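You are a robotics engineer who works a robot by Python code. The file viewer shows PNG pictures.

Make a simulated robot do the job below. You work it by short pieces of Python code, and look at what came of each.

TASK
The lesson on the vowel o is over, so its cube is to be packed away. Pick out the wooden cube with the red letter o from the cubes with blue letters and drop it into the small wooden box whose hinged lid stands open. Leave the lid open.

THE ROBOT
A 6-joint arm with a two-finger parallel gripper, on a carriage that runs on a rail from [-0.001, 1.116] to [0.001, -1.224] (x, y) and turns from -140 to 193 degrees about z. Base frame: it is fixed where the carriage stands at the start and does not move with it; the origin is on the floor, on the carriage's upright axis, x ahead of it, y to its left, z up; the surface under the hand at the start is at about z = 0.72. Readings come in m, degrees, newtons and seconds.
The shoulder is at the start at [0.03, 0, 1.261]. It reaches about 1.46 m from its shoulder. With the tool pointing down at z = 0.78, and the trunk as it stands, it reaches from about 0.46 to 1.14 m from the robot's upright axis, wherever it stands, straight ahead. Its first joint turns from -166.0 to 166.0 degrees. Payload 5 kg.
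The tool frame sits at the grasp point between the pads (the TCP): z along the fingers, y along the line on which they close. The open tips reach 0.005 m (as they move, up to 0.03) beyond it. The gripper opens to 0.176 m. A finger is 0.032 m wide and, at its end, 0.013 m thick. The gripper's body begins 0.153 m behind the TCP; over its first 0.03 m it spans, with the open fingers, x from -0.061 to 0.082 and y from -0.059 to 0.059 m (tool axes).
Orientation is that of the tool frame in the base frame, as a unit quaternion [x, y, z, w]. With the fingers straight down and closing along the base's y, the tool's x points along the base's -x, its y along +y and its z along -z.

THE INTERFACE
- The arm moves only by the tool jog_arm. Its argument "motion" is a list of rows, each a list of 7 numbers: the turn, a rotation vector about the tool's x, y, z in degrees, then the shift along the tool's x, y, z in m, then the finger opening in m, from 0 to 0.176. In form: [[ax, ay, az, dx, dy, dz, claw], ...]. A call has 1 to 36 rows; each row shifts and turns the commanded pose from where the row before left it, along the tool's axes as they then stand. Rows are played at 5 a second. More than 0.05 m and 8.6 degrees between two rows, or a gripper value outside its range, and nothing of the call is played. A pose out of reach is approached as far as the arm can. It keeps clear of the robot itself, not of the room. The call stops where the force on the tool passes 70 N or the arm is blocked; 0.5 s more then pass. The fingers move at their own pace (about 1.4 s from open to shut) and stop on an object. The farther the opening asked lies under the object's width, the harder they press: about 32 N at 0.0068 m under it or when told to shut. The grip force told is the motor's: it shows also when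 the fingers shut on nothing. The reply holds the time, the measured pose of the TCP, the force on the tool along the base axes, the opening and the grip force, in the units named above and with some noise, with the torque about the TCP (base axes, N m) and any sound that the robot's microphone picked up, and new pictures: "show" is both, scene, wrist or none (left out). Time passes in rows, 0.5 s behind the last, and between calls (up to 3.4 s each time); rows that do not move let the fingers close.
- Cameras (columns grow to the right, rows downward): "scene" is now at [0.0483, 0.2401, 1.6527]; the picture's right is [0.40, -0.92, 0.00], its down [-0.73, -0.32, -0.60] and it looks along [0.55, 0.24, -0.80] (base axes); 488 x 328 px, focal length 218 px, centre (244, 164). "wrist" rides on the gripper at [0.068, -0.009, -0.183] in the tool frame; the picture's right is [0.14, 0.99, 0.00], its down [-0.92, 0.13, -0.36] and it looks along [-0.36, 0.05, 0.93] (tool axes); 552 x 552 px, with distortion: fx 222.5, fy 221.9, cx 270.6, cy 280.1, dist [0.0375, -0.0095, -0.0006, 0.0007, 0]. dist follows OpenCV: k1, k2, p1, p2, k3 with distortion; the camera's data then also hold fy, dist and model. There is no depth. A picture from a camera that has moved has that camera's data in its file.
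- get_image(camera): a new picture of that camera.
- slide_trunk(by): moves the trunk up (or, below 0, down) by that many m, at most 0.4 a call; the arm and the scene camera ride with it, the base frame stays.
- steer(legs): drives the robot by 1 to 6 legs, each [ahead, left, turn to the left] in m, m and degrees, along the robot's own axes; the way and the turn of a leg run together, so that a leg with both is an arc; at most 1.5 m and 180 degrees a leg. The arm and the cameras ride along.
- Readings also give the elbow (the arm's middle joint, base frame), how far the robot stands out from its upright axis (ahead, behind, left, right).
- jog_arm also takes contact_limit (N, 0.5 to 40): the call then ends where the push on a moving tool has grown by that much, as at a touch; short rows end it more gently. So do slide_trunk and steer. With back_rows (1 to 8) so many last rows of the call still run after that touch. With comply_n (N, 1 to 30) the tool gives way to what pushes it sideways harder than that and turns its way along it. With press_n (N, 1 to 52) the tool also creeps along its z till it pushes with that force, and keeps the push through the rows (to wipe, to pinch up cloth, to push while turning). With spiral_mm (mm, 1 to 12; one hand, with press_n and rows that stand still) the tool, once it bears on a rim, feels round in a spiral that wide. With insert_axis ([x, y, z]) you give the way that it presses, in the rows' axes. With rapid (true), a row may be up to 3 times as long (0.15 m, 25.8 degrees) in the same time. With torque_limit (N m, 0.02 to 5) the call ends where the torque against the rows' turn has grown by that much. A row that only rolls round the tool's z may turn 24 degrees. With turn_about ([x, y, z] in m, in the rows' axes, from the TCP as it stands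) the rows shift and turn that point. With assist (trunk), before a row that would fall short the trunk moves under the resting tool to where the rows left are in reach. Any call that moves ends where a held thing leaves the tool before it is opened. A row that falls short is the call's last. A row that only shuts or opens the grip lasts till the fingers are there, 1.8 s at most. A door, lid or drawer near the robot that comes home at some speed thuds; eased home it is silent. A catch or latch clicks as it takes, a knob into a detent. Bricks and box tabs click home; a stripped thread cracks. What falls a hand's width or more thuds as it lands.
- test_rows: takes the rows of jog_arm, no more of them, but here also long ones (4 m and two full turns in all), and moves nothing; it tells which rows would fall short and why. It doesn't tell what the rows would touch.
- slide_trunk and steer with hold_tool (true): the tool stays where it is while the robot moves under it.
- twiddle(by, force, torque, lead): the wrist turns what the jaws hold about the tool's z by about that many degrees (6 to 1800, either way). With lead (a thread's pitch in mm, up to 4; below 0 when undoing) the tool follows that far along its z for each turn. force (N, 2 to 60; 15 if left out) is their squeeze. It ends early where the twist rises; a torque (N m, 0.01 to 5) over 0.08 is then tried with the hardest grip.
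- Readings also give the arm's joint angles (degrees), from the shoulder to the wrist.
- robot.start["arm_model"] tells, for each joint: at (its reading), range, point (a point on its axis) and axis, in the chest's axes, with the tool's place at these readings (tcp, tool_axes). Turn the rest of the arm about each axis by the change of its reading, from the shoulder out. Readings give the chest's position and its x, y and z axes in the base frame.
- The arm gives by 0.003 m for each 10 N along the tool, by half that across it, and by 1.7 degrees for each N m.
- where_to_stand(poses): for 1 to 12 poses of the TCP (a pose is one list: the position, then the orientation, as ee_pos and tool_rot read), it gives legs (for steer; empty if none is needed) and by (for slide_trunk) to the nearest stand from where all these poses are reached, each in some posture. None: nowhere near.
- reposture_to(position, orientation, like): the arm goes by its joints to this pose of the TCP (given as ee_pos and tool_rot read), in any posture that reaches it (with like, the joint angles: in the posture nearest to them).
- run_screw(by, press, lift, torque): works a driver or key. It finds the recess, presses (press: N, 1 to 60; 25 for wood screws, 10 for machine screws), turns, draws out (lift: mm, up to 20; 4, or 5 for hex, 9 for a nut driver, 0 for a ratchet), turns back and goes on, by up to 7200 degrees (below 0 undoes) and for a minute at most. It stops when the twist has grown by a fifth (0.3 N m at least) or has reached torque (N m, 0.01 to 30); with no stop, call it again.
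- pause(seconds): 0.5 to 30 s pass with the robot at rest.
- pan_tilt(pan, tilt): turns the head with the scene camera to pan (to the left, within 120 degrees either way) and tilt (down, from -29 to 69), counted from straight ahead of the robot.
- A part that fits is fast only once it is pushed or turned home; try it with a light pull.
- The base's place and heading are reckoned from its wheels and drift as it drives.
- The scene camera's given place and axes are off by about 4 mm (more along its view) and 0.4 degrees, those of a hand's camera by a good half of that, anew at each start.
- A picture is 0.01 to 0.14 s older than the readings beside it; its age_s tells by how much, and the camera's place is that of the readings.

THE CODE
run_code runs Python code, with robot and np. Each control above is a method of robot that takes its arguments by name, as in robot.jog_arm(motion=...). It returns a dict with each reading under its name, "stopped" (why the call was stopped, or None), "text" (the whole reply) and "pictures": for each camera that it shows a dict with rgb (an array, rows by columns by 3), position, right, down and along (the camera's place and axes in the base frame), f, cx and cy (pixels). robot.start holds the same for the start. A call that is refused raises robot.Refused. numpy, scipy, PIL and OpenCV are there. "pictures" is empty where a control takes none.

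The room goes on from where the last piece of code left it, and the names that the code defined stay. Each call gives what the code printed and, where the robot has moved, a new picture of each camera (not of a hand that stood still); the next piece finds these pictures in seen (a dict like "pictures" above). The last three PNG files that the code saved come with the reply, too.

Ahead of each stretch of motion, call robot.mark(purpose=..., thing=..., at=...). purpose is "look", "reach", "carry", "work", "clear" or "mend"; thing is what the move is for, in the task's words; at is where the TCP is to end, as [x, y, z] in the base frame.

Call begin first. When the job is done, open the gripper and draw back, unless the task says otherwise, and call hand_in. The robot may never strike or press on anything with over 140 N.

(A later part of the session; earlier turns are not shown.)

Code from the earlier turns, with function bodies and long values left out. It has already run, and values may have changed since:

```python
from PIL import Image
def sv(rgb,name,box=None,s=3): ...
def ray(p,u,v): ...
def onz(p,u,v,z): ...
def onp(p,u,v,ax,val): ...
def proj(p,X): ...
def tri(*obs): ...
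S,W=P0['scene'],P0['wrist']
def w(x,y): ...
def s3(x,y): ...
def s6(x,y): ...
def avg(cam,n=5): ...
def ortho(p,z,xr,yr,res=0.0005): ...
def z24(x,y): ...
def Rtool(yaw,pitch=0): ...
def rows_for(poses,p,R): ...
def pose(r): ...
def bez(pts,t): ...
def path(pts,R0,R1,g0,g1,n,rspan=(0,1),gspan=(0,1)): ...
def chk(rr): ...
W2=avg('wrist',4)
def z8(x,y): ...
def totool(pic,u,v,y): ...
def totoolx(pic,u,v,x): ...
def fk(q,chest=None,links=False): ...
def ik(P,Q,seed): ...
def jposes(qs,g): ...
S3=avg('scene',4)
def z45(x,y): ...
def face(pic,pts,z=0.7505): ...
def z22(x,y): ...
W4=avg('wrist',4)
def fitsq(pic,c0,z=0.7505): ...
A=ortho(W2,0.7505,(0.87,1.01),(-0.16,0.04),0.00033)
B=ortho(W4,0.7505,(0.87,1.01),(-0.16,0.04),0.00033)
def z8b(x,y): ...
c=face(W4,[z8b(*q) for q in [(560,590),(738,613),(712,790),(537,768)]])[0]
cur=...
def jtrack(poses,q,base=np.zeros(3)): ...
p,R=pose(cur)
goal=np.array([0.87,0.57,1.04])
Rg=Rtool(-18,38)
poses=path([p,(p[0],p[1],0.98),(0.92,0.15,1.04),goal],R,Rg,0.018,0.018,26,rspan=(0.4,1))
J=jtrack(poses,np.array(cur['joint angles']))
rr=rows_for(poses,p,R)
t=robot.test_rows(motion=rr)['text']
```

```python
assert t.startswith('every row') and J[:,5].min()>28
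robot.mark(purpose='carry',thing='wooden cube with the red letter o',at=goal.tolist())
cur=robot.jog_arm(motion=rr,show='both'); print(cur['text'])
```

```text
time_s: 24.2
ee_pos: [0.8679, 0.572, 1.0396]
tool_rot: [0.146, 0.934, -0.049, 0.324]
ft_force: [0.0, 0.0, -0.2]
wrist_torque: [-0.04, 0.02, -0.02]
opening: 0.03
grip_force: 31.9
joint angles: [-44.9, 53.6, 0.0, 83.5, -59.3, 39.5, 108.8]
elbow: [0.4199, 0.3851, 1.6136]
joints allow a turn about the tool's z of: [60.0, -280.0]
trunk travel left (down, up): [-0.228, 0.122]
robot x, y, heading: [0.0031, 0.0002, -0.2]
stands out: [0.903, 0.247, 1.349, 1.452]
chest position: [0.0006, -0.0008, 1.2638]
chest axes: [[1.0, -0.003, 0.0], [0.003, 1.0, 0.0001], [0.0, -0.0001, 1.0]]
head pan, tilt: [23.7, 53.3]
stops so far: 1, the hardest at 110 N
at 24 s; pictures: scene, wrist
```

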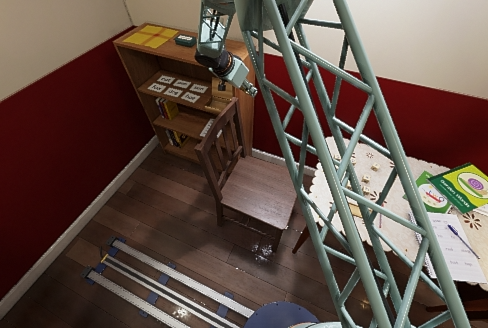

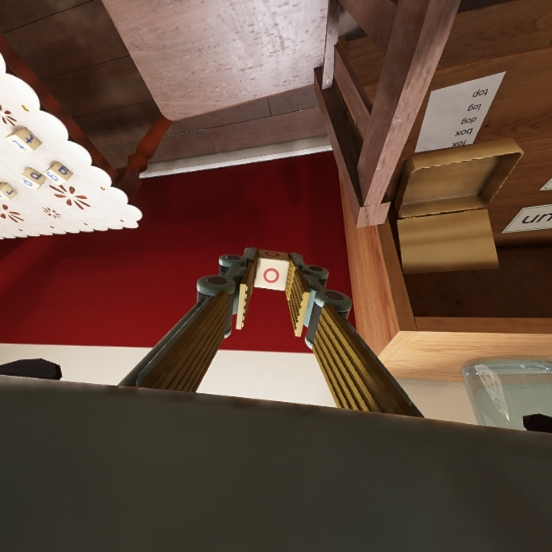

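```python
W5=avg('wrist',4)
sv(W5['rgb'],'a.png',(340,120,552,370),4.5)
```

```text
at 24 s; pictures: a.png
```

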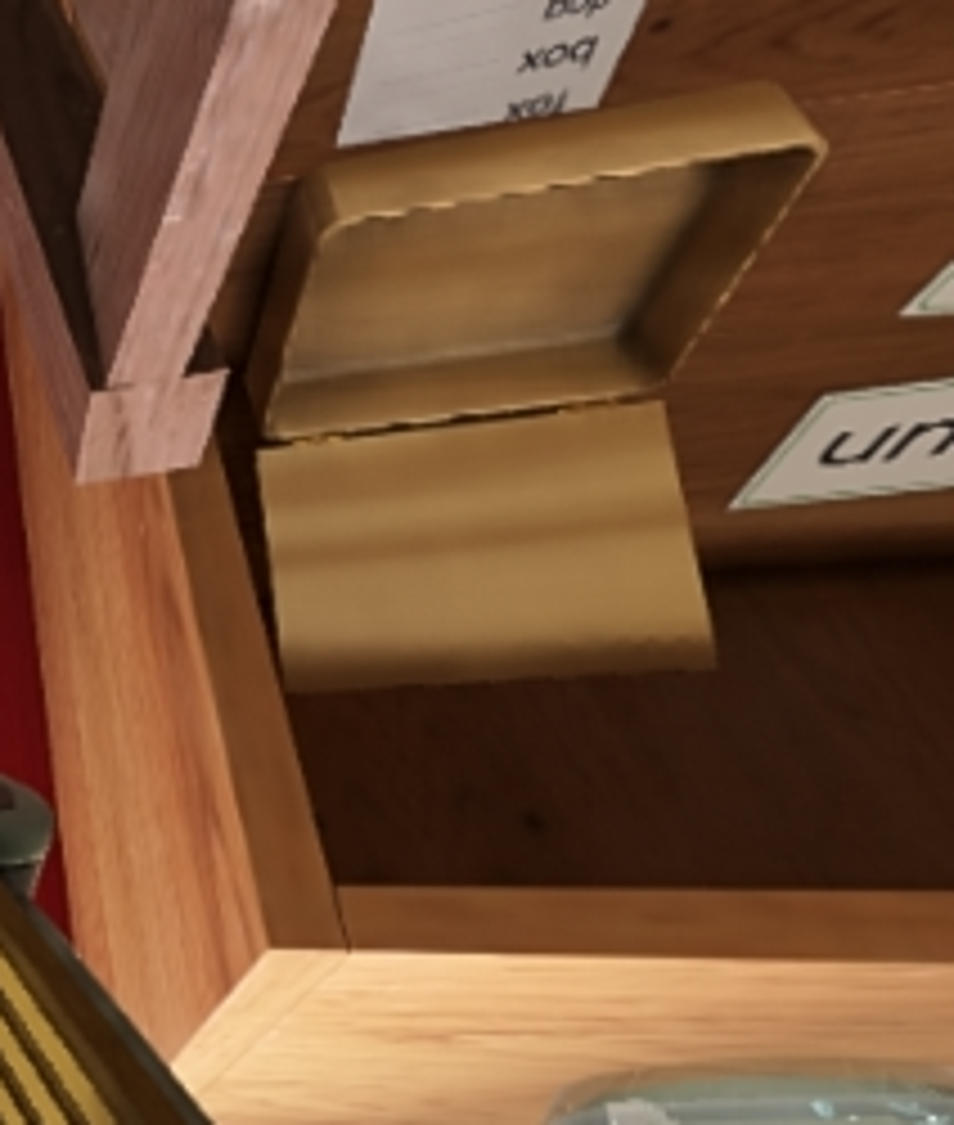

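```python
def w5(x,y): return (340+x/4.5-.39,120+y/4.5-.39)
def s16(x,y): return (190+x/16-.47,60+y/16-.47)
ct=tri((W5,*w5(152,425)),(S,*s16(735,608))); print('chair post',ct)
bc=tri((W5,*w5(268,950)),(S,*s16(735,165))); print('case corner',bc)
print('rim FL',tri((W5,*w5(832,145)),(S,*s16(245,730))))
print('rim BL',tri((W5,*w5(665,390)),(S,*s16(365,560))))
print('lid TL',tri((W5,*w5(716,667)),(S,*s16(370,272))))
print([onz(W5,*w5(*q),0.76) for q in [(832,145),(665,390),(260,443),(325,222)]])
```

```text
chair post (array([0.9  , 0.668, 0.948]), [np.float64(0.006234275034482111), np.float64(0.006234275034481835)])
case corner (array([1.007, 0.709, 1.038]), [np.float64(0.0010983787618388452), np.float64(0.0010983787618392374)])
rim FL (array([0.96 , 0.905, 0.785]), [np.float64(0.0017059709954079778), np.float64(0.001705970995407769)])
rim BL (array([1.015, 0.875, 0.832]), [np.float64(0.003852867621526408), np.float64(0.003852867621526303)])
lid TL (array([1.147, 0.945, 0.863]), [np.float64(0.0023829351185577783), np.float64(0.002382935118558053)])
[array([0.976, 0.923, 0.76 ]), array([1.082, 0.93 , 0.76 ]), array([1.092, 0.778, 0.76 ]), array([0.979, 0.772, 0.76 ])]
at 24 s; pictures: none, as the robot has not moved
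```

```python
robot.mark(purpose='carry',thing='wooden cube with the red letter o',at=[0.868,0.902,1.04])
cur=robot.steer(legs=[[0,0.33,0]]); print(cur['text'])
W6=avg('wrist',4); S6=avg('scene',4)
sv(W6['rgb'],'a.png',(130,60,380,330),4)
sv(S6['rgb'],'b.png',(190,20,350,180),6)
```

```text
time_s: 26.5
ee_pos: [0.8638, 0.8957, 1.0384]
tool_rot: [0.145, 0.934, -0.049, 0.323]
ft_force: [-0.6, 1.7, -0.4]
wrist_torque: [-0.06, 0.0, -0.04]
opening: 0.03
grip_force: 31.7
joint angles: [-44.9, 53.5, 0.0, 83.6, -59.4, 39.5, 109.1]
elbow: [0.4155, 0.7073, 1.614]
trunk travel left (down, up): [-0.231, 0.119]
robot x, y, heading: [0.0024, 0.3164, 0.1]
stands out: [0.903, 0.247, 1.028, 1.772]
chest position: [-0.0009, 0.3189, 1.2642]
chest axes: [[1.0, 0.0014, 0.0], [-0.0014, 1.0, -0.0001], [0.0, 0.0001, 1.0]]
head pan, tilt: [23.7, 53.3]
stops so far: 1, the hardest at 110 N
at 27 s; pictures: scene, wrist, a.png, b.png
```

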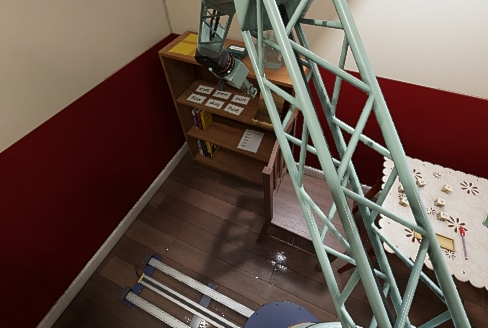

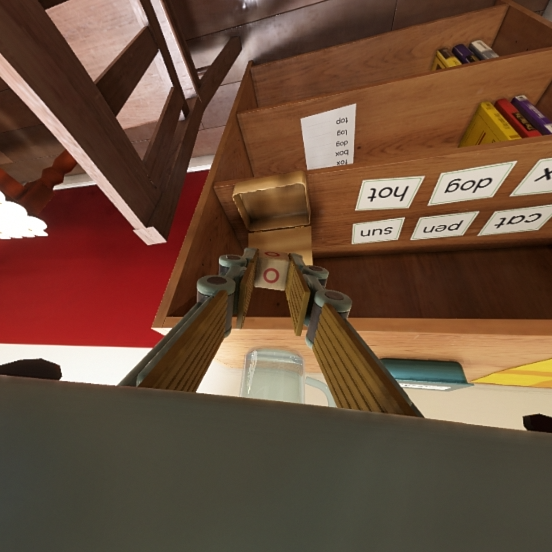

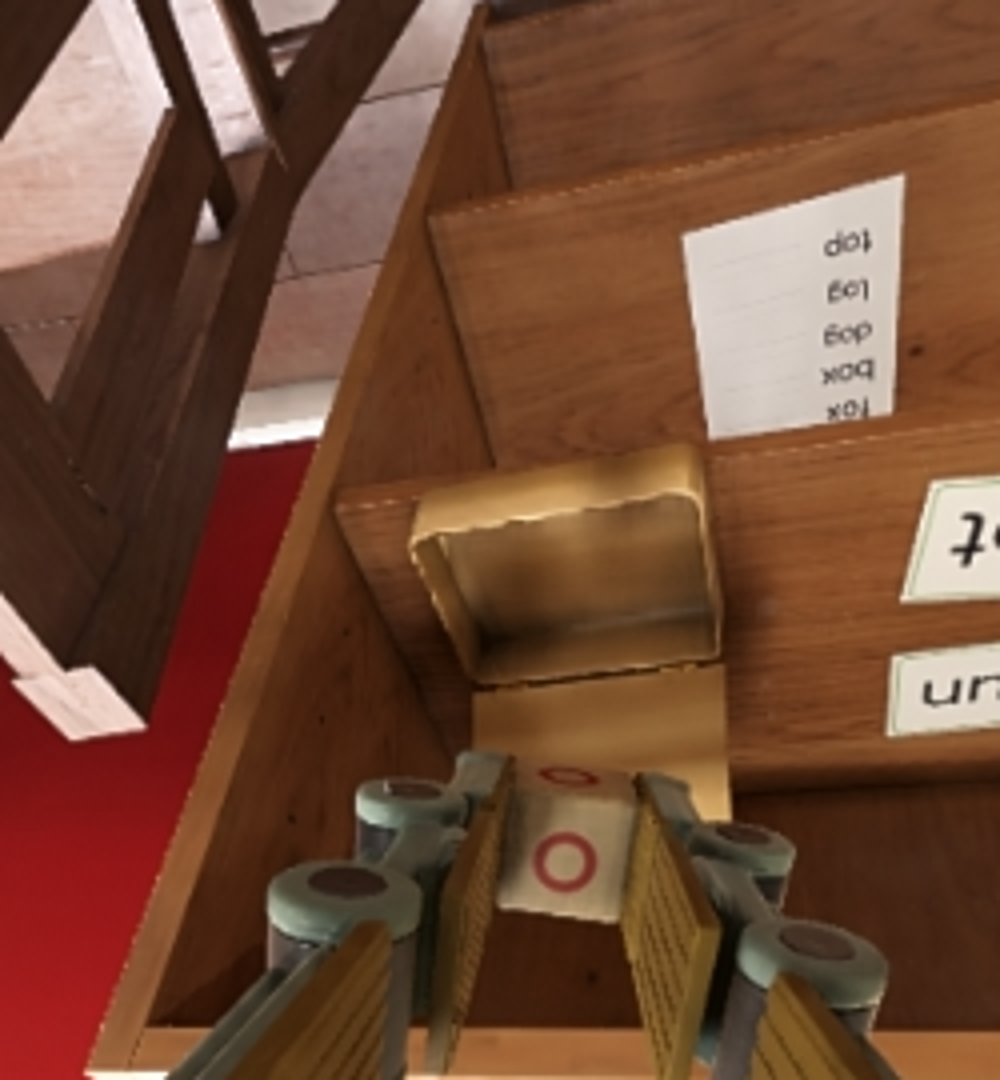

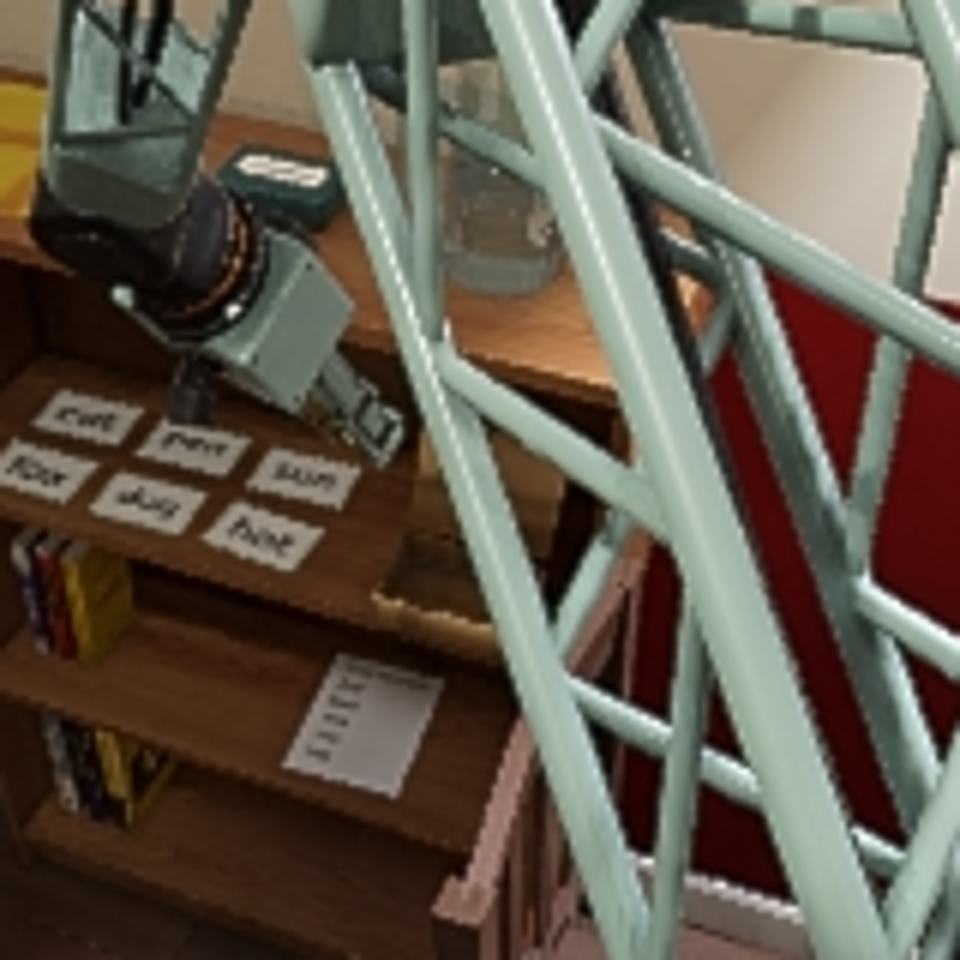

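```python
def w6(x,y): return (130+x/4-.375,60+y/4-.375)
pts={}
for n,a,b in [('FL',(832,145),(700,488)),('BL',(665,392),(722,657)),('BR',(260,443),(474,686)),('FR',(325,222),(408,538)),('lidhingeL',(663,402),(724,664)),('post',(152,425),(80,704)),('case corner',(268,950),(88,1073)),('case inner top',(335,886),(146,1026)),('sun',(729,509),(888,736)),('sun2',(828,394),(893,655)),('boxbottom FL',(780,80),(697,443)),('floor BL',(620,338),(710,612))]:
    X,e=tri((W5,*w5(*a)),(W6,*w6(*b))); pts[n]=X; print(n,X,round(e[0],4))
print(onz(W6,*w6(336,505),pts['sun'][2]),onz(W6,*w6(990,427),pts['sun'][2]))
print(np.mean([pts[k] for k in ('FL','BL','BR','FR')],0))
```

```text
FL [0.97  0.917 0.766] 0.0014
BL [1.074 0.923 0.77 ] 0.0003
BR [1.083 0.775 0.768] 0.0008
FR [0.977 0.77  0.765] 0.0006
lidhingeL [1.078 0.924 0.771] 0.0003
post [0.924 0.681 0.917] 0.0006
case corner [0.977 0.698 1.048] 0.0001
case inner top [0.976 0.716 1.031] 0.0003
sun [1.2   1.028 0.729] 0.0002
sun2 [1.124 1.023 0.73 ] 0.0001
boxbottom FL [0.969 0.916 0.731] 0.0002
floor BL [1.071 0.916 0.737] 0.0009
[0.978 0.722 0.729] [0.983 1.049 0.729]
[1.026 0.846 0.767]
at 27 s; pictures: none, as the robot has not moved
```

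```python
p,R=pose(cur)
for x in (0.016,0.022):
    print([totoolx(W6,*w6(*q),x) for q in [(410,790),(348,880),(745,833),(815,938),(357,800),(268,900),(795,850),(886,975)]])
def boxpts(xr,yr,zr,n=9):
    return np.array(np.meshgrid(np.linspace(*xr,n),np.linspace(*yr,n),np.linspace(*zr,n))).reshape(3,-1).T
parts={'tips':boxpts((-.017,.017),(-.039,.039),(0.0,.036)),'knuckles':boxpts((-.023,.023),(-.06,.06),(-.15,.005),15),'body':boxpts((-.065,.085),(-.08,.08),(-.27,-.153),15),'wrist':boxpts((-.08,.08),(-.08,.08),(-.40,-.27))}
def dbox(P,lo,hi): return np.linalg.norm(np.maximum(0,np.maximum(np.array(lo)-P,P-np.array(hi))),axis=1).min()
obs={'top':((.976,.698,1.031),(1.28,1.5,1.05)),'side':((.976,.698,0),(1.28,.716,1.05)),'chair':((.53,.65,.4),(.95,.735,.92)),'frontwall':((.970,.77,.73),(.979,.92,.768)),'back+lid':((1.075,.77,.73),(1.16,.925,.87)),'floor':((.97,.77,.72),(1.08,.92,.736)),'L':((.97,.915,.73),(1.08,.923,.768)),'R':((.97,.77,.73),(1.08,.778,.768))}
def clear(poses):
    out={}
    for k,(lo,hi) in obs.items():
        out[k]=min((round(float(dbox(Q.apply(V)+P,lo,hi)),3),n) for P,Q,g in poses for n,V in parts.items())
    return out
for pitch in (38,42):
  for tz in (0.788,0.795):
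    Rf=Rtool(-16,pitch); T=np.array([1.015,0.850,tz]); pre=T-0.075*Rf.apply([0,0,1])
    ps=path([p,(0.885,0.888,0.96),pre],R,Rf,.018,.018,10)+path([pre,T],Rf,Rf,.018,.018,5)
    J=jtrack(ps,np.array(cur['joint angles']))
    print(pitch,tz,'cube',T+0.022*Rf.apply([0,0,1]),clear(ps),J[:,5].min(),np.round(J[-1]))
```

```text
[array([ 0.016, -0.033, -0.013]), array([ 0.016, -0.034, -0.063]), array([ 0.016,  0.035, -0.012]), array([ 0.016,  0.035, -0.062]), array([ 0.016, -0.041, -0.024]), array([ 0.016, -0.042, -0.073]), array([ 0.016,  0.043, -0.019]), array([ 0.016,  0.043, -0.072])]
[array([ 0.022, -0.03 , -0.034]), array([ 0.022, -0.031, -0.077]), array([ 0.022,  0.029, -0.033]), array([ 0.022,  0.03 , -0.077]), array([ 0.022, -0.037, -0.043]), array([ 0.022, -0.038, -0.086]), array([ 0.022,  0.037, -0.039]), array([ 0.022,  0.036, -0.085])]
38 0.788 cube [1.028 0.846 0.771] {'top': (0.034, 'body'), 'side': (0.07, 'knuckles'), 'chair': (0.057, 'body'), 'frontwall': (0.005, 'knuckles'), 'back+lid': (0.015, 'tips'), 'floor': (0.013, 'tips'), 'L': (0.004, 'knuckles'), 'R': (0.018, 'knuckles')} 32.877491964761894 [-37.  76.   0.  63. -64.  33. 106.]
38 0.795 cube [1.028 0.846 0.778] {'top': (0.03, 'body'), 'side': (0.07, 'knuckles'), 'chair': (0.059, 'body'), 'frontwall': (0.01, 'knuckles'), 'back+lid': (0.015, 'tips'), 'floor': (0.02, 'tips'), 'L': (0.009, 'knuckles'), 'R': (0.021, 'knuckles')} 32.95819685252001 [-37.  76.   0.  63. -64.  33. 106.]
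42 0.788 cube [1.029 0.846 0.772] {'top': (0.049, 'body'), 'side': (0.071, 'knuckles'), 'chair': (0.058, 'body'), 'frontwall': (0.006, 'knuckles'), 'back+lid': (0.014, 'tips'), 'floor': (0.014, 'tips'), 'L': (0.004, 'knuckles'), 'R': (0.018, 'knuckles')} 34.11375437043855 [-38.  76.   0.  65. -74.  34. 116.]
42 0.795 cube [1.029 0.846 0.779] {'top': (0.045, 'body'), 'side': (0.071, 'knuckles'), 'chair': (0.06, 'body'), 'frontwall': (0.01, 'knuckles'), 'back+lid': (0.014, 'tips'), 'floor': (0.021, 'tips'), 'L': (0.009, 'knuckles'), 'R': (0.02, 'knuckles')} 34.16401571838196 [-38.  76.   0.  65. -73.  34. 115.]
at 27 s; pictures: none, as the robot has not moved
```

```python
Rf=Rtool(-16,42); T=np.array([1.016,0.848,0.791]); pre=T-0.04*Rf.apply([0,0,1])+[0,0,0.02]
ps=path([p,(0.885,0.888,0.94),pre],R,Rf,.018,.018,13)
J=jtrack(ps,np.array(cur['joint angles'])); print(pre,clear(ps),J[:,5].min())
rr=rows_for(ps,p,R); chk(rr)
t=robot.test_rows(motion=rr)['text']; print(t)
if t.startswith('every row') and J[:,5].min()>28:
    robot.mark(purpose='carry',thing='wooden cube with the red letter o',at=pre.tolist())
    cur=robot.jog_arm(motion=rr,show='both'); print(cur['text'])
    W7=avg('wrist',3); sv(W7['rgb'],'a.png',(140,130,400,370),4)
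```

```text
[0.99  0.855 0.841] {'top': (0.034, 'body'), 'side': (0.076, 'knuckles'), 'chair': (0.067, 'knuckles'), 'frontwall': (0.036, 'tips'), 'back+lid': (0.039, 'tips'), 'floor': (0.067, 'tips'), 'L': (0.043, 'tips'), 'R': (0.05, 'tips')} 34.62095492093778
13 rows; max step 0.02414459790994532 max turn 0.4180667518442019
every row is in reach
time_s: 29.6
ee_pos: [0.9918, 0.8549, 0.8418]
tool_rot: [0.128, 0.924, -0.048, 0.356]
ft_force: [1.1, 0.1, -0.1]
wrist_torque: [0.03, -0.05, 0.02]
opening: 0.03
grip_force: 31.5
joint angles: [-38.6, 71.2, 0.0, 70.6, -74.6, 34.3, 117.6]
elbow: [0.5206, 0.717, 1.4304]
joints allow a turn about the tool's z of: [50.0, -290.0]
trunk travel left (down, up): [-0.231, 0.119]
robot x, y, heading: [0.0028, 0.317, 0.3]
stands out: [1.029, 0.247, 1.027, 1.773]
chest position: [-0.001, 0.3194, 1.2642]
chest axes: [[1.0, 0.0015, 0.0], [-0.0015, 1.0, 0.0], [0.0, 0.0, 1.0]]
head pan, tilt: [23.7, 53.3]
stops so far: 1, the hardest at 110 N
at 30 s; pictures: scene, wrist, a.png
```

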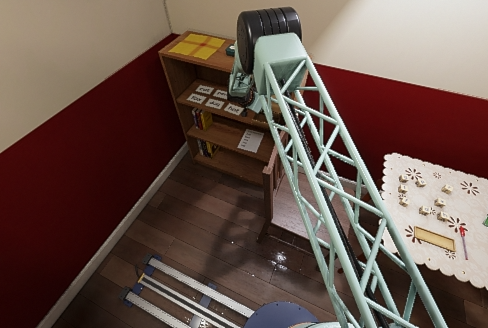

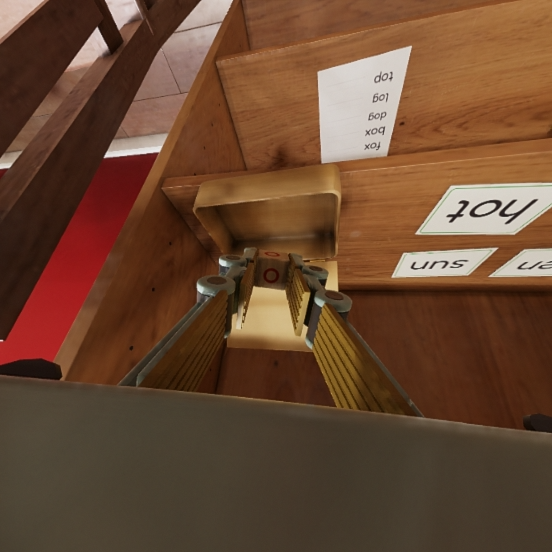

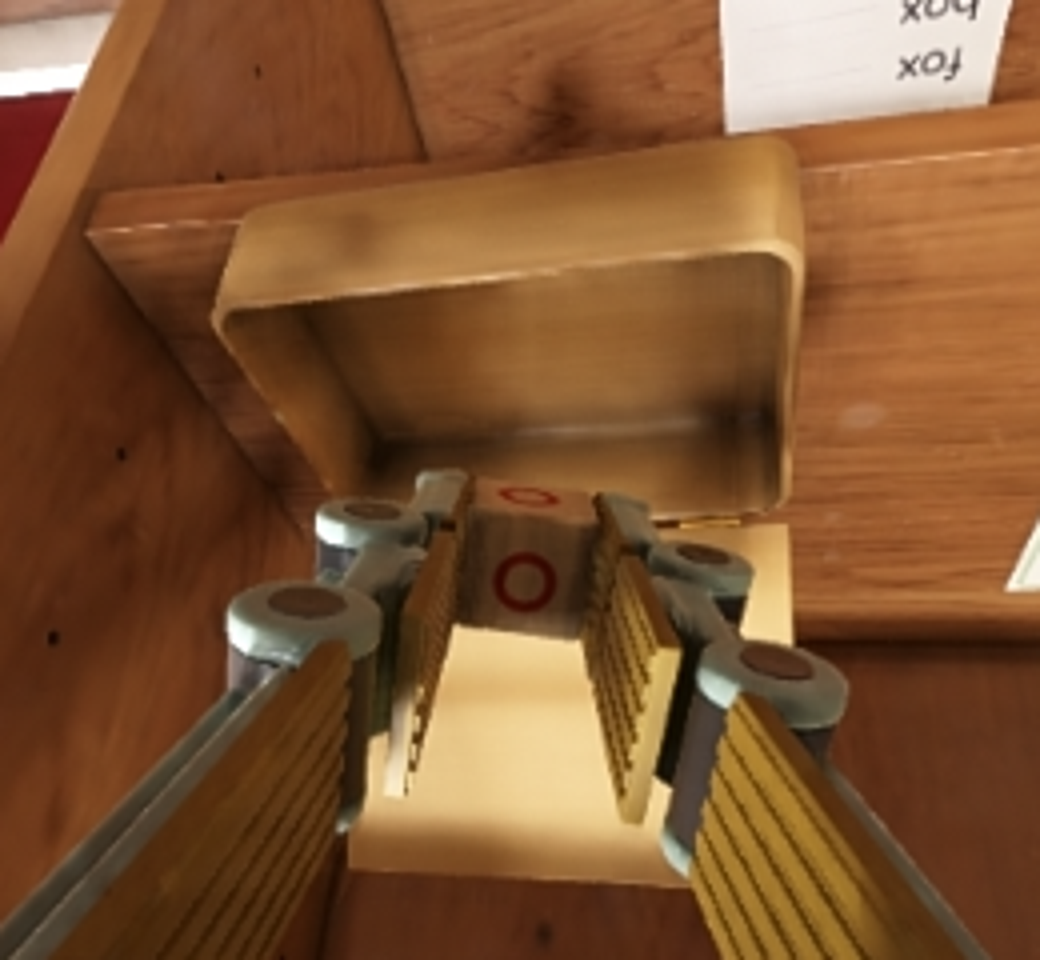

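```python
def w7(x,y): return (140+x/4-.375,130+y/4-.375)
now={}
for n,a,b in [('FL',(700,488),(805,235)),('FR',(408,538),(205,315)),('BL',(722,657),(788,510)),('lidhingeL',(724,664),(789,524))]:
    now[n]=onz(W7,*w7(*b),0.767); print(n,now[n],pts[n],tri((W6,*w6(*a)),(W7,*w7(*b)))[0])
err=np.mean([now[k]-pts[k] for k in ('FL','FR','BL')],0); print(err)
assert np.abs(err[:2]).max()<0.008
p,R=pose(cur)
T=np.array([1.015+err[0],0.848+err[1],0.791])
ps=path([p,T+[-0.008,0.002,0.025],T],R,R,.018,.018,7)
J=jtrack(ps,np.array(cur['joint angles'])); print(T,clear(ps),J[:,5].min())
rr=rows_for(ps,p,R); chk(rr)
t=robot.test_rows(motion=rr)['text']; print(t)
if t.startswith('every row'):
    robot.mark(purpose='carry',thing='wooden cube with the red letter o',at=T.tolist())
    cur=robot.jog_arm(motion=rr,show='both',contact_limit=5); print(cur['text'])
    sv(cur['pictures']['wrist']['rgb'],'a.png',(140,160,400,400),4)
```

```text
FL [0.966 0.916 0.767] [0.97  0.917 0.766] [0.974 0.917 0.758]
FR [0.977 0.767 0.767] [0.977 0.77  0.765] [0.967 0.775 0.778]
BL [1.075 0.922 0.767] [1.074 0.923 0.77 ] [1.078 0.923 0.765]
lidhingeL [1.083 0.923 0.767] [1.078 0.924 0.771] [1.08  0.923 0.769]
[-0.001 -0.002  0.   ]
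[1.014 0.846 0.791] {'top': (0.033, 'body'), 'side': (0.067, 'knuckles'), 'chair': (0.055, 'body'), 'frontwall': (0.007, 'knuckles'), 'back+lid': (0.015, 'tips'), 'floor': (0.017, 'tips'), 'L': (0.008, 'knuckles'), 'R': (0.015, 'knuckles')} 33.604786272896526
7 rows; max step 0.010404104523445392 max turn 0.0
every row is in reach
time_s: 32.3
ee_pos: [1.0136, 0.8478, 0.7908]
tool_rot: [0.128, 0.924, -0.048, 0.356]
ft_force: [0.3, 0.5, 1.1]
wrist_torque: [0.05, 0.0, 0.01]
opening: 0.03
grip_force: 31.4
joint angles: [-37.3, 76.0, 0.0, 65.6, -74.8, 33.6, 116.7]
elbow: [0.5357, 0.708, 1.3764]
joints allow a turn about the tool's z of: [50.0, -290.0]
trunk travel left (down, up): [-0.231, 0.119]
robot x, y, heading: [0.0028, 0.3169, 0.3]
stands out: [1.053, 0.247, 1.027, 1.773]
chest position: [-0.0011, 0.3194, 1.2642]
chest axes: [[1.0, 0.0015, 0.0001], [-0.0015, 1.0, 0.0], [-0.0001, 0.0, 1.0]]
head pan, tilt: [23.7, 53.3]
stops so far: 1, the hardest at 110 N
at 32 s; pictures: scene, wrist, a.png
```

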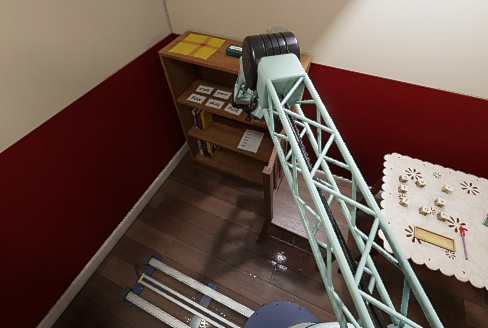

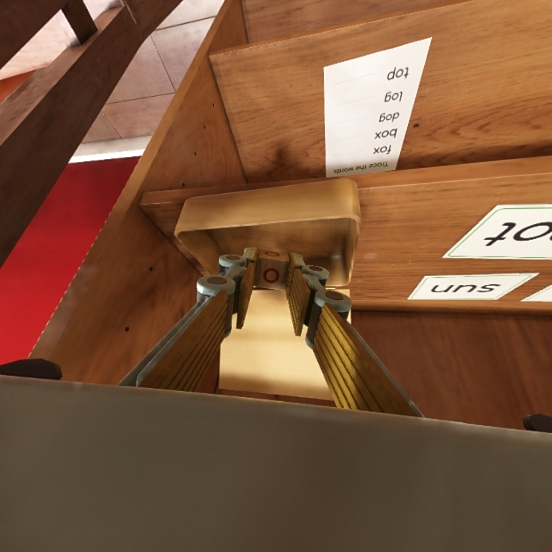

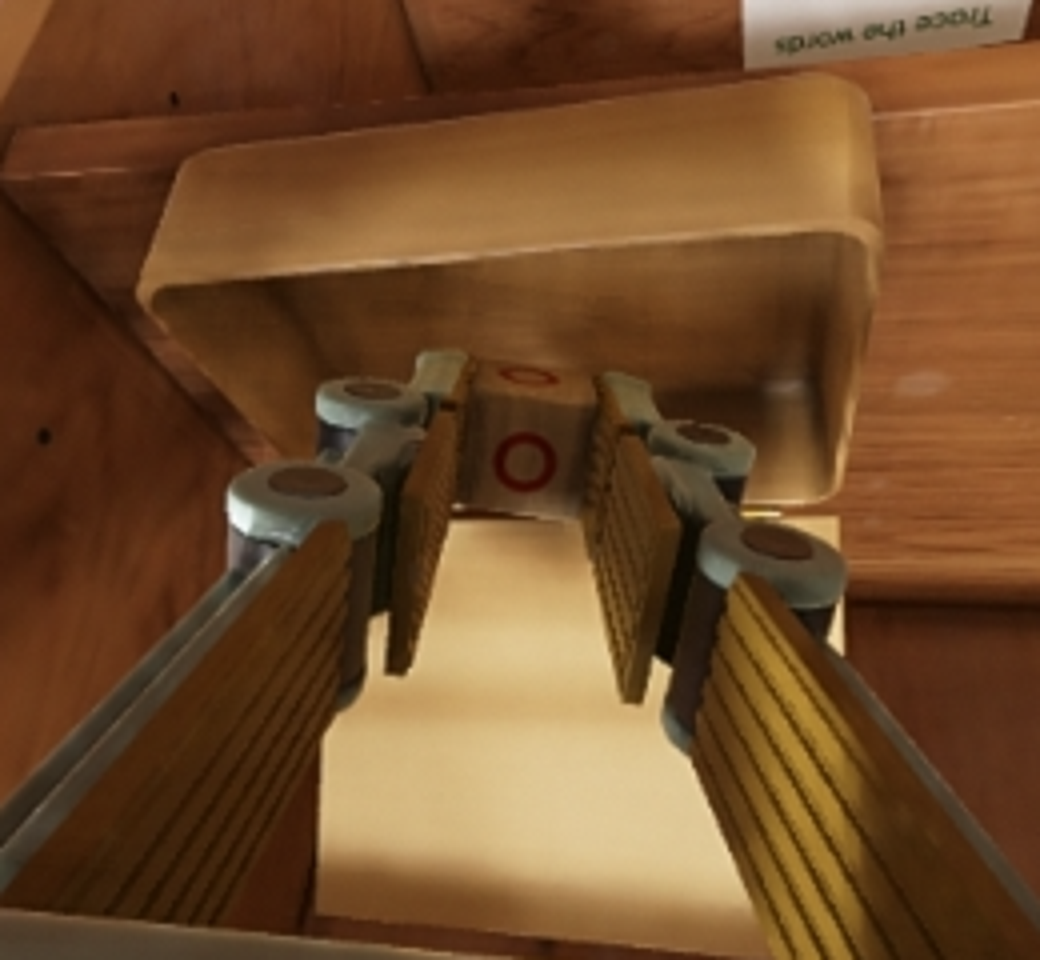

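```python
p,R=pose(cur)
end=np.array([0.86,0.892,0.99])
ps=[(p,R,0.05),(p,R,0.05)]+path([p,p+[-0.04,0.012,0.07],end],R,R,0.05,0.09,12,gspan=(0.35,1))
J=jtrack(ps,np.array(cur['joint angles'])); print(clear(ps[2:]),J[:,5].min())
rr=rows_for(ps,p,R); chk(rr)
t=robot.test_rows(motion=rr)['text']; print(t)
if t.startswith('every row') and J[:,5].min()>28:
    robot.mark(purpose='clear',thing='wooden cube with the red letter o',at=end.tolist())
    cur=robot.jog_arm(motion=rr,show='both'); print(cur['text'])
    W8=avg('wrist',3); sv(W8['rgb'],'a.png',(180,130,370,330),5)
    S8=avg('scene',3); sv(S8['rgb'],'b.png',None,3)
```

```text
{'top': (0.04, 'body'), 'side': (0.07, 'knuckles'), 'chair': (0.061, 'body'), 'frontwall': (0.013, 'knuckles'), 'back+lid': (0.021, 'tips'), 'floor': (0.026, 'tips'), 'L': (0.014, 'knuckles'), 'R': (0.022, 'knuckles')} 33.68375624288859
14 rows; max step 0.027529003220875824 max turn 0.0
every row is in reach
time_s: 36.0
ee_pos: [0.8589, 0.8912, 0.9886]
tool_rot: [0.127, 0.925, -0.048, 0.355]
ft_force: [-0.5, -0.7, -0.7]
wrist_torque: [0.01, 0.01, -0.01]
opening: 0.0899
grip_force: 0.0
joint angles: [-45.7, 56.2, 0.0, 87.2, -72.6, 37.9, 122.0]
elbow: [0.4248, 0.7238, 1.5886]
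joints allow a turn about the tool's z of: [50.0, -290.0]
trunk travel left (down, up): [-0.231, 0.119]
robot x, y, heading: [0.0028, 0.3169, 0.3]
stands out: [0.905, 0.247, 1.027, 1.773]
chest position: [-0.0004, 0.3192, 1.2645]
chest axes: [[1.0, 0.0014, -0.0001], [-0.0014, 1.0, 0.0], [0.0001, 0.0, 1.0]]
head pan, tilt: [23.7, 53.3]
stops so far: 1, the hardest at 110 N
at 36 s; pictures: scene, wrist, a.png, b.png
```

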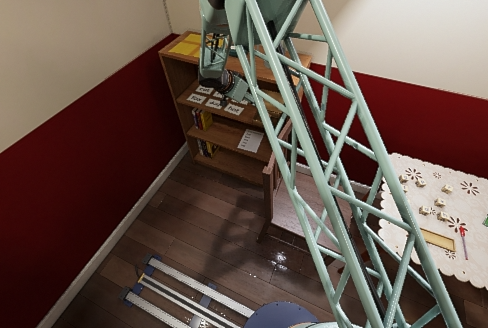

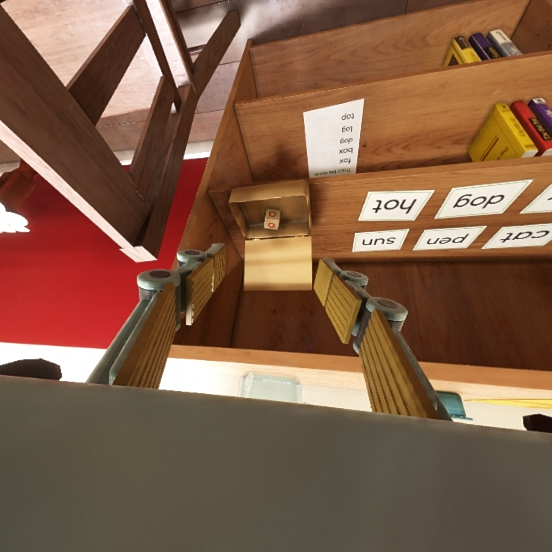

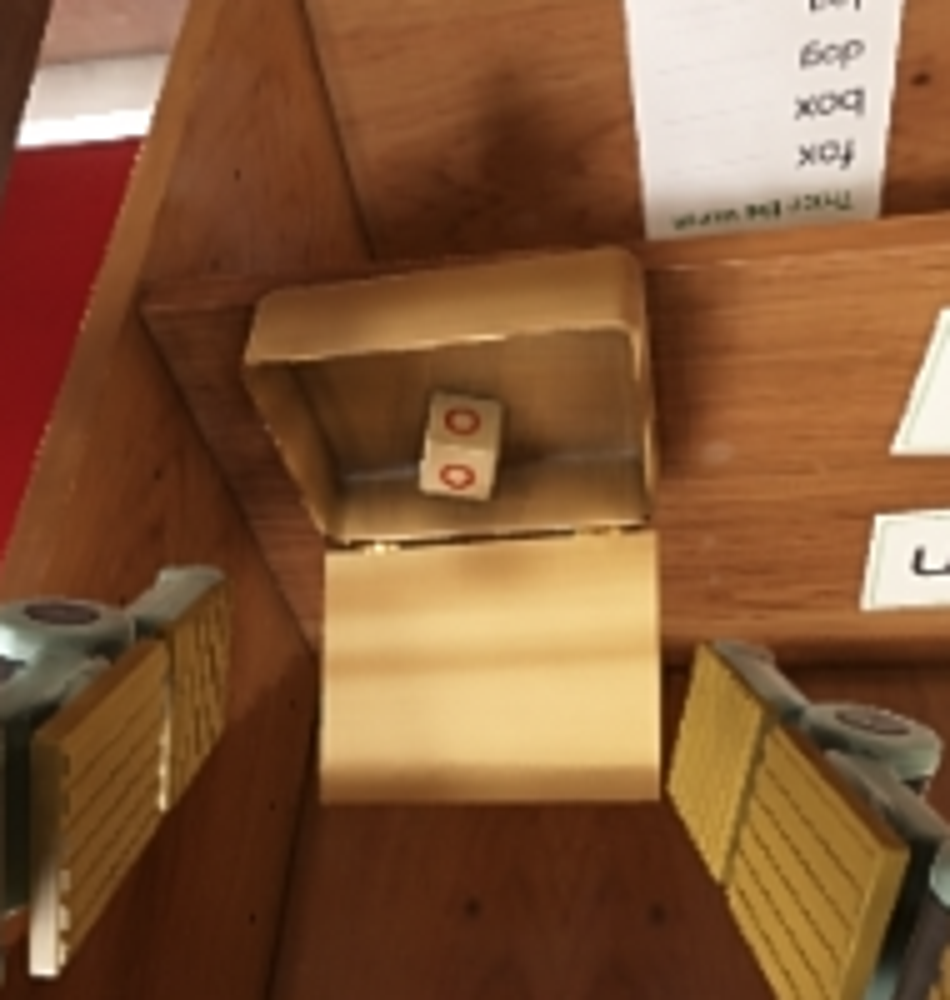

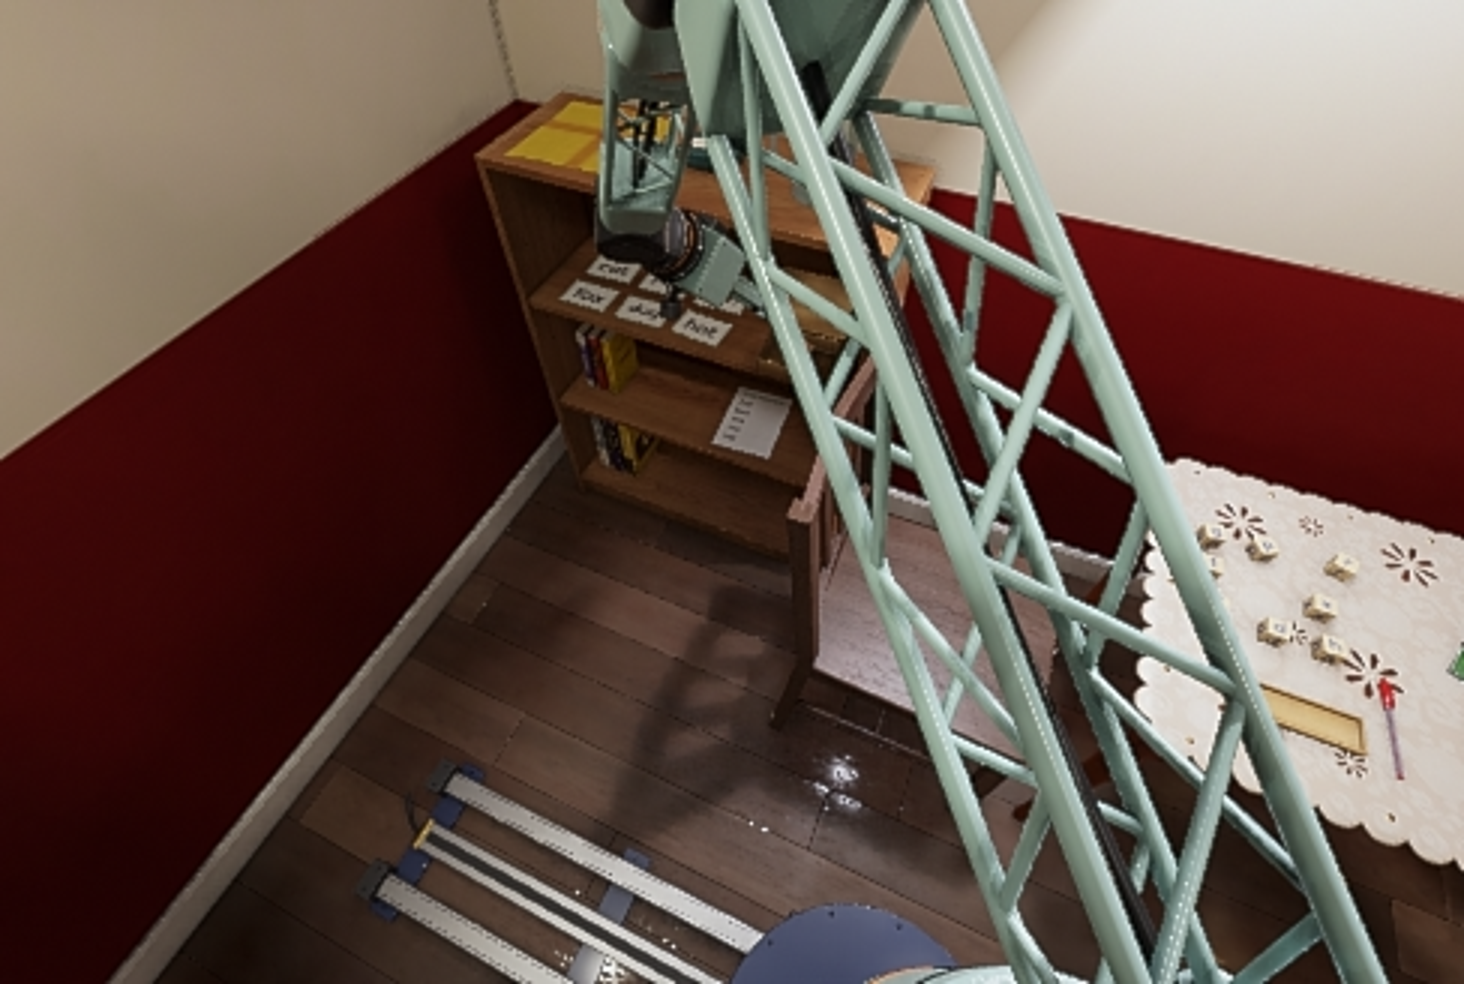

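```python
def w8(x,y): return (180+x/5-.4,130+y/5-.4)
print('rim now',[onz(W8,*w8(*q),0.767) for q in [(642,318),(240,360),(655,522),(328,545)]])
print('rim before',[pts[k] for k in ('FL','FR','BL','BR')])
print('cube top',onz(W8,*w8(457,476),0.763))
A=ortho(S,0.735,(0.45,1.12),(-0.55,0.2),0.0012);B=ortho(S3,0.735,(0.45,1.12),(-0.55,0.2),0.0012);C_=ortho(cur['pictures']['scene'],0.735,(0.45,1.12),(-0.55,0.2),0.0012)
Image.fromarray(np.hstack([A,B,C_])).save('a.png')
```

```text
rim now [array([0.967, 0.917, 0.767]), array([0.974, 0.768, 0.767]), array([1.076, 0.921, 0.767]), array([1.084, 0.772, 0.767])]
rim before [array([0.97 , 0.917, 0.766]), array([0.977, 0.77 , 0.765]), array([1.074, 0.923, 0.77 ]), array([1.083, 0.775, 0.768])]
cube top [1.046 0.839 0.763]
at 36 s; pictures: a.png
```

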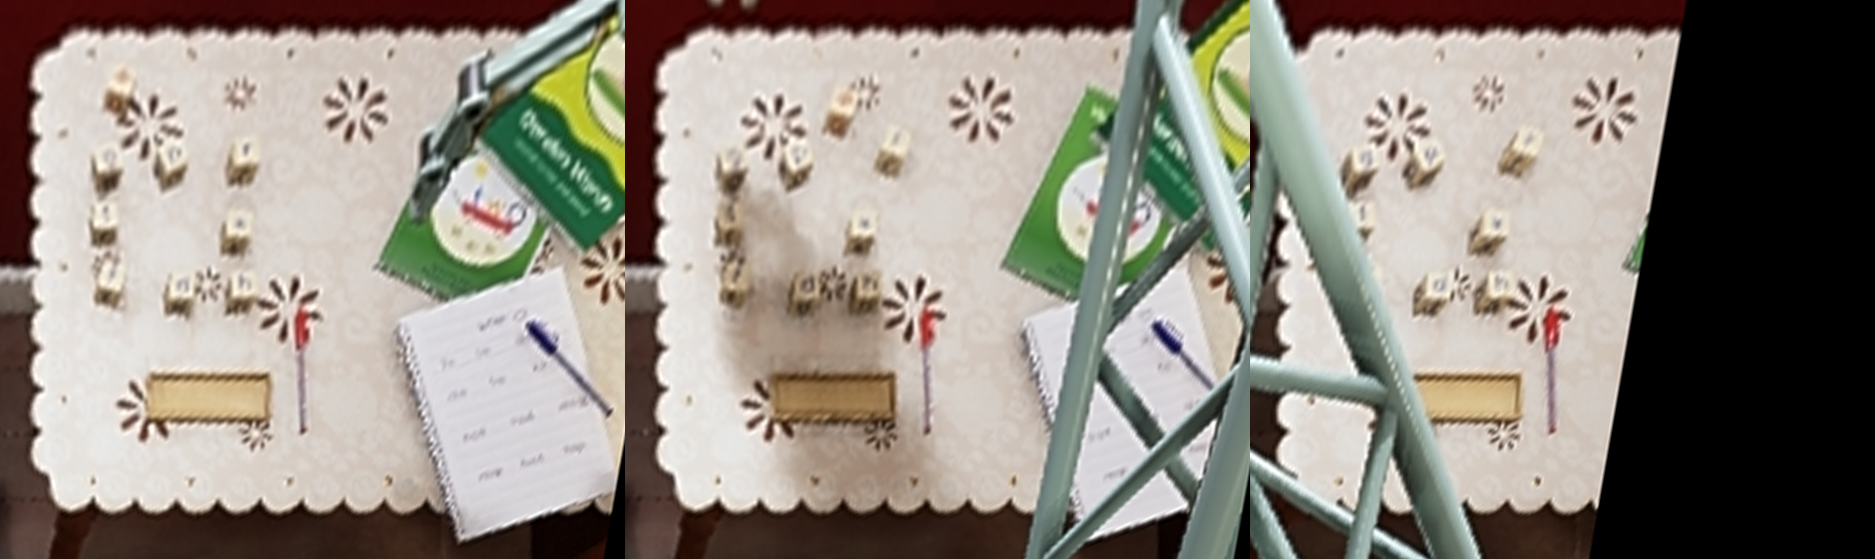

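Request:
hand_in()

```text
Handed in.
```

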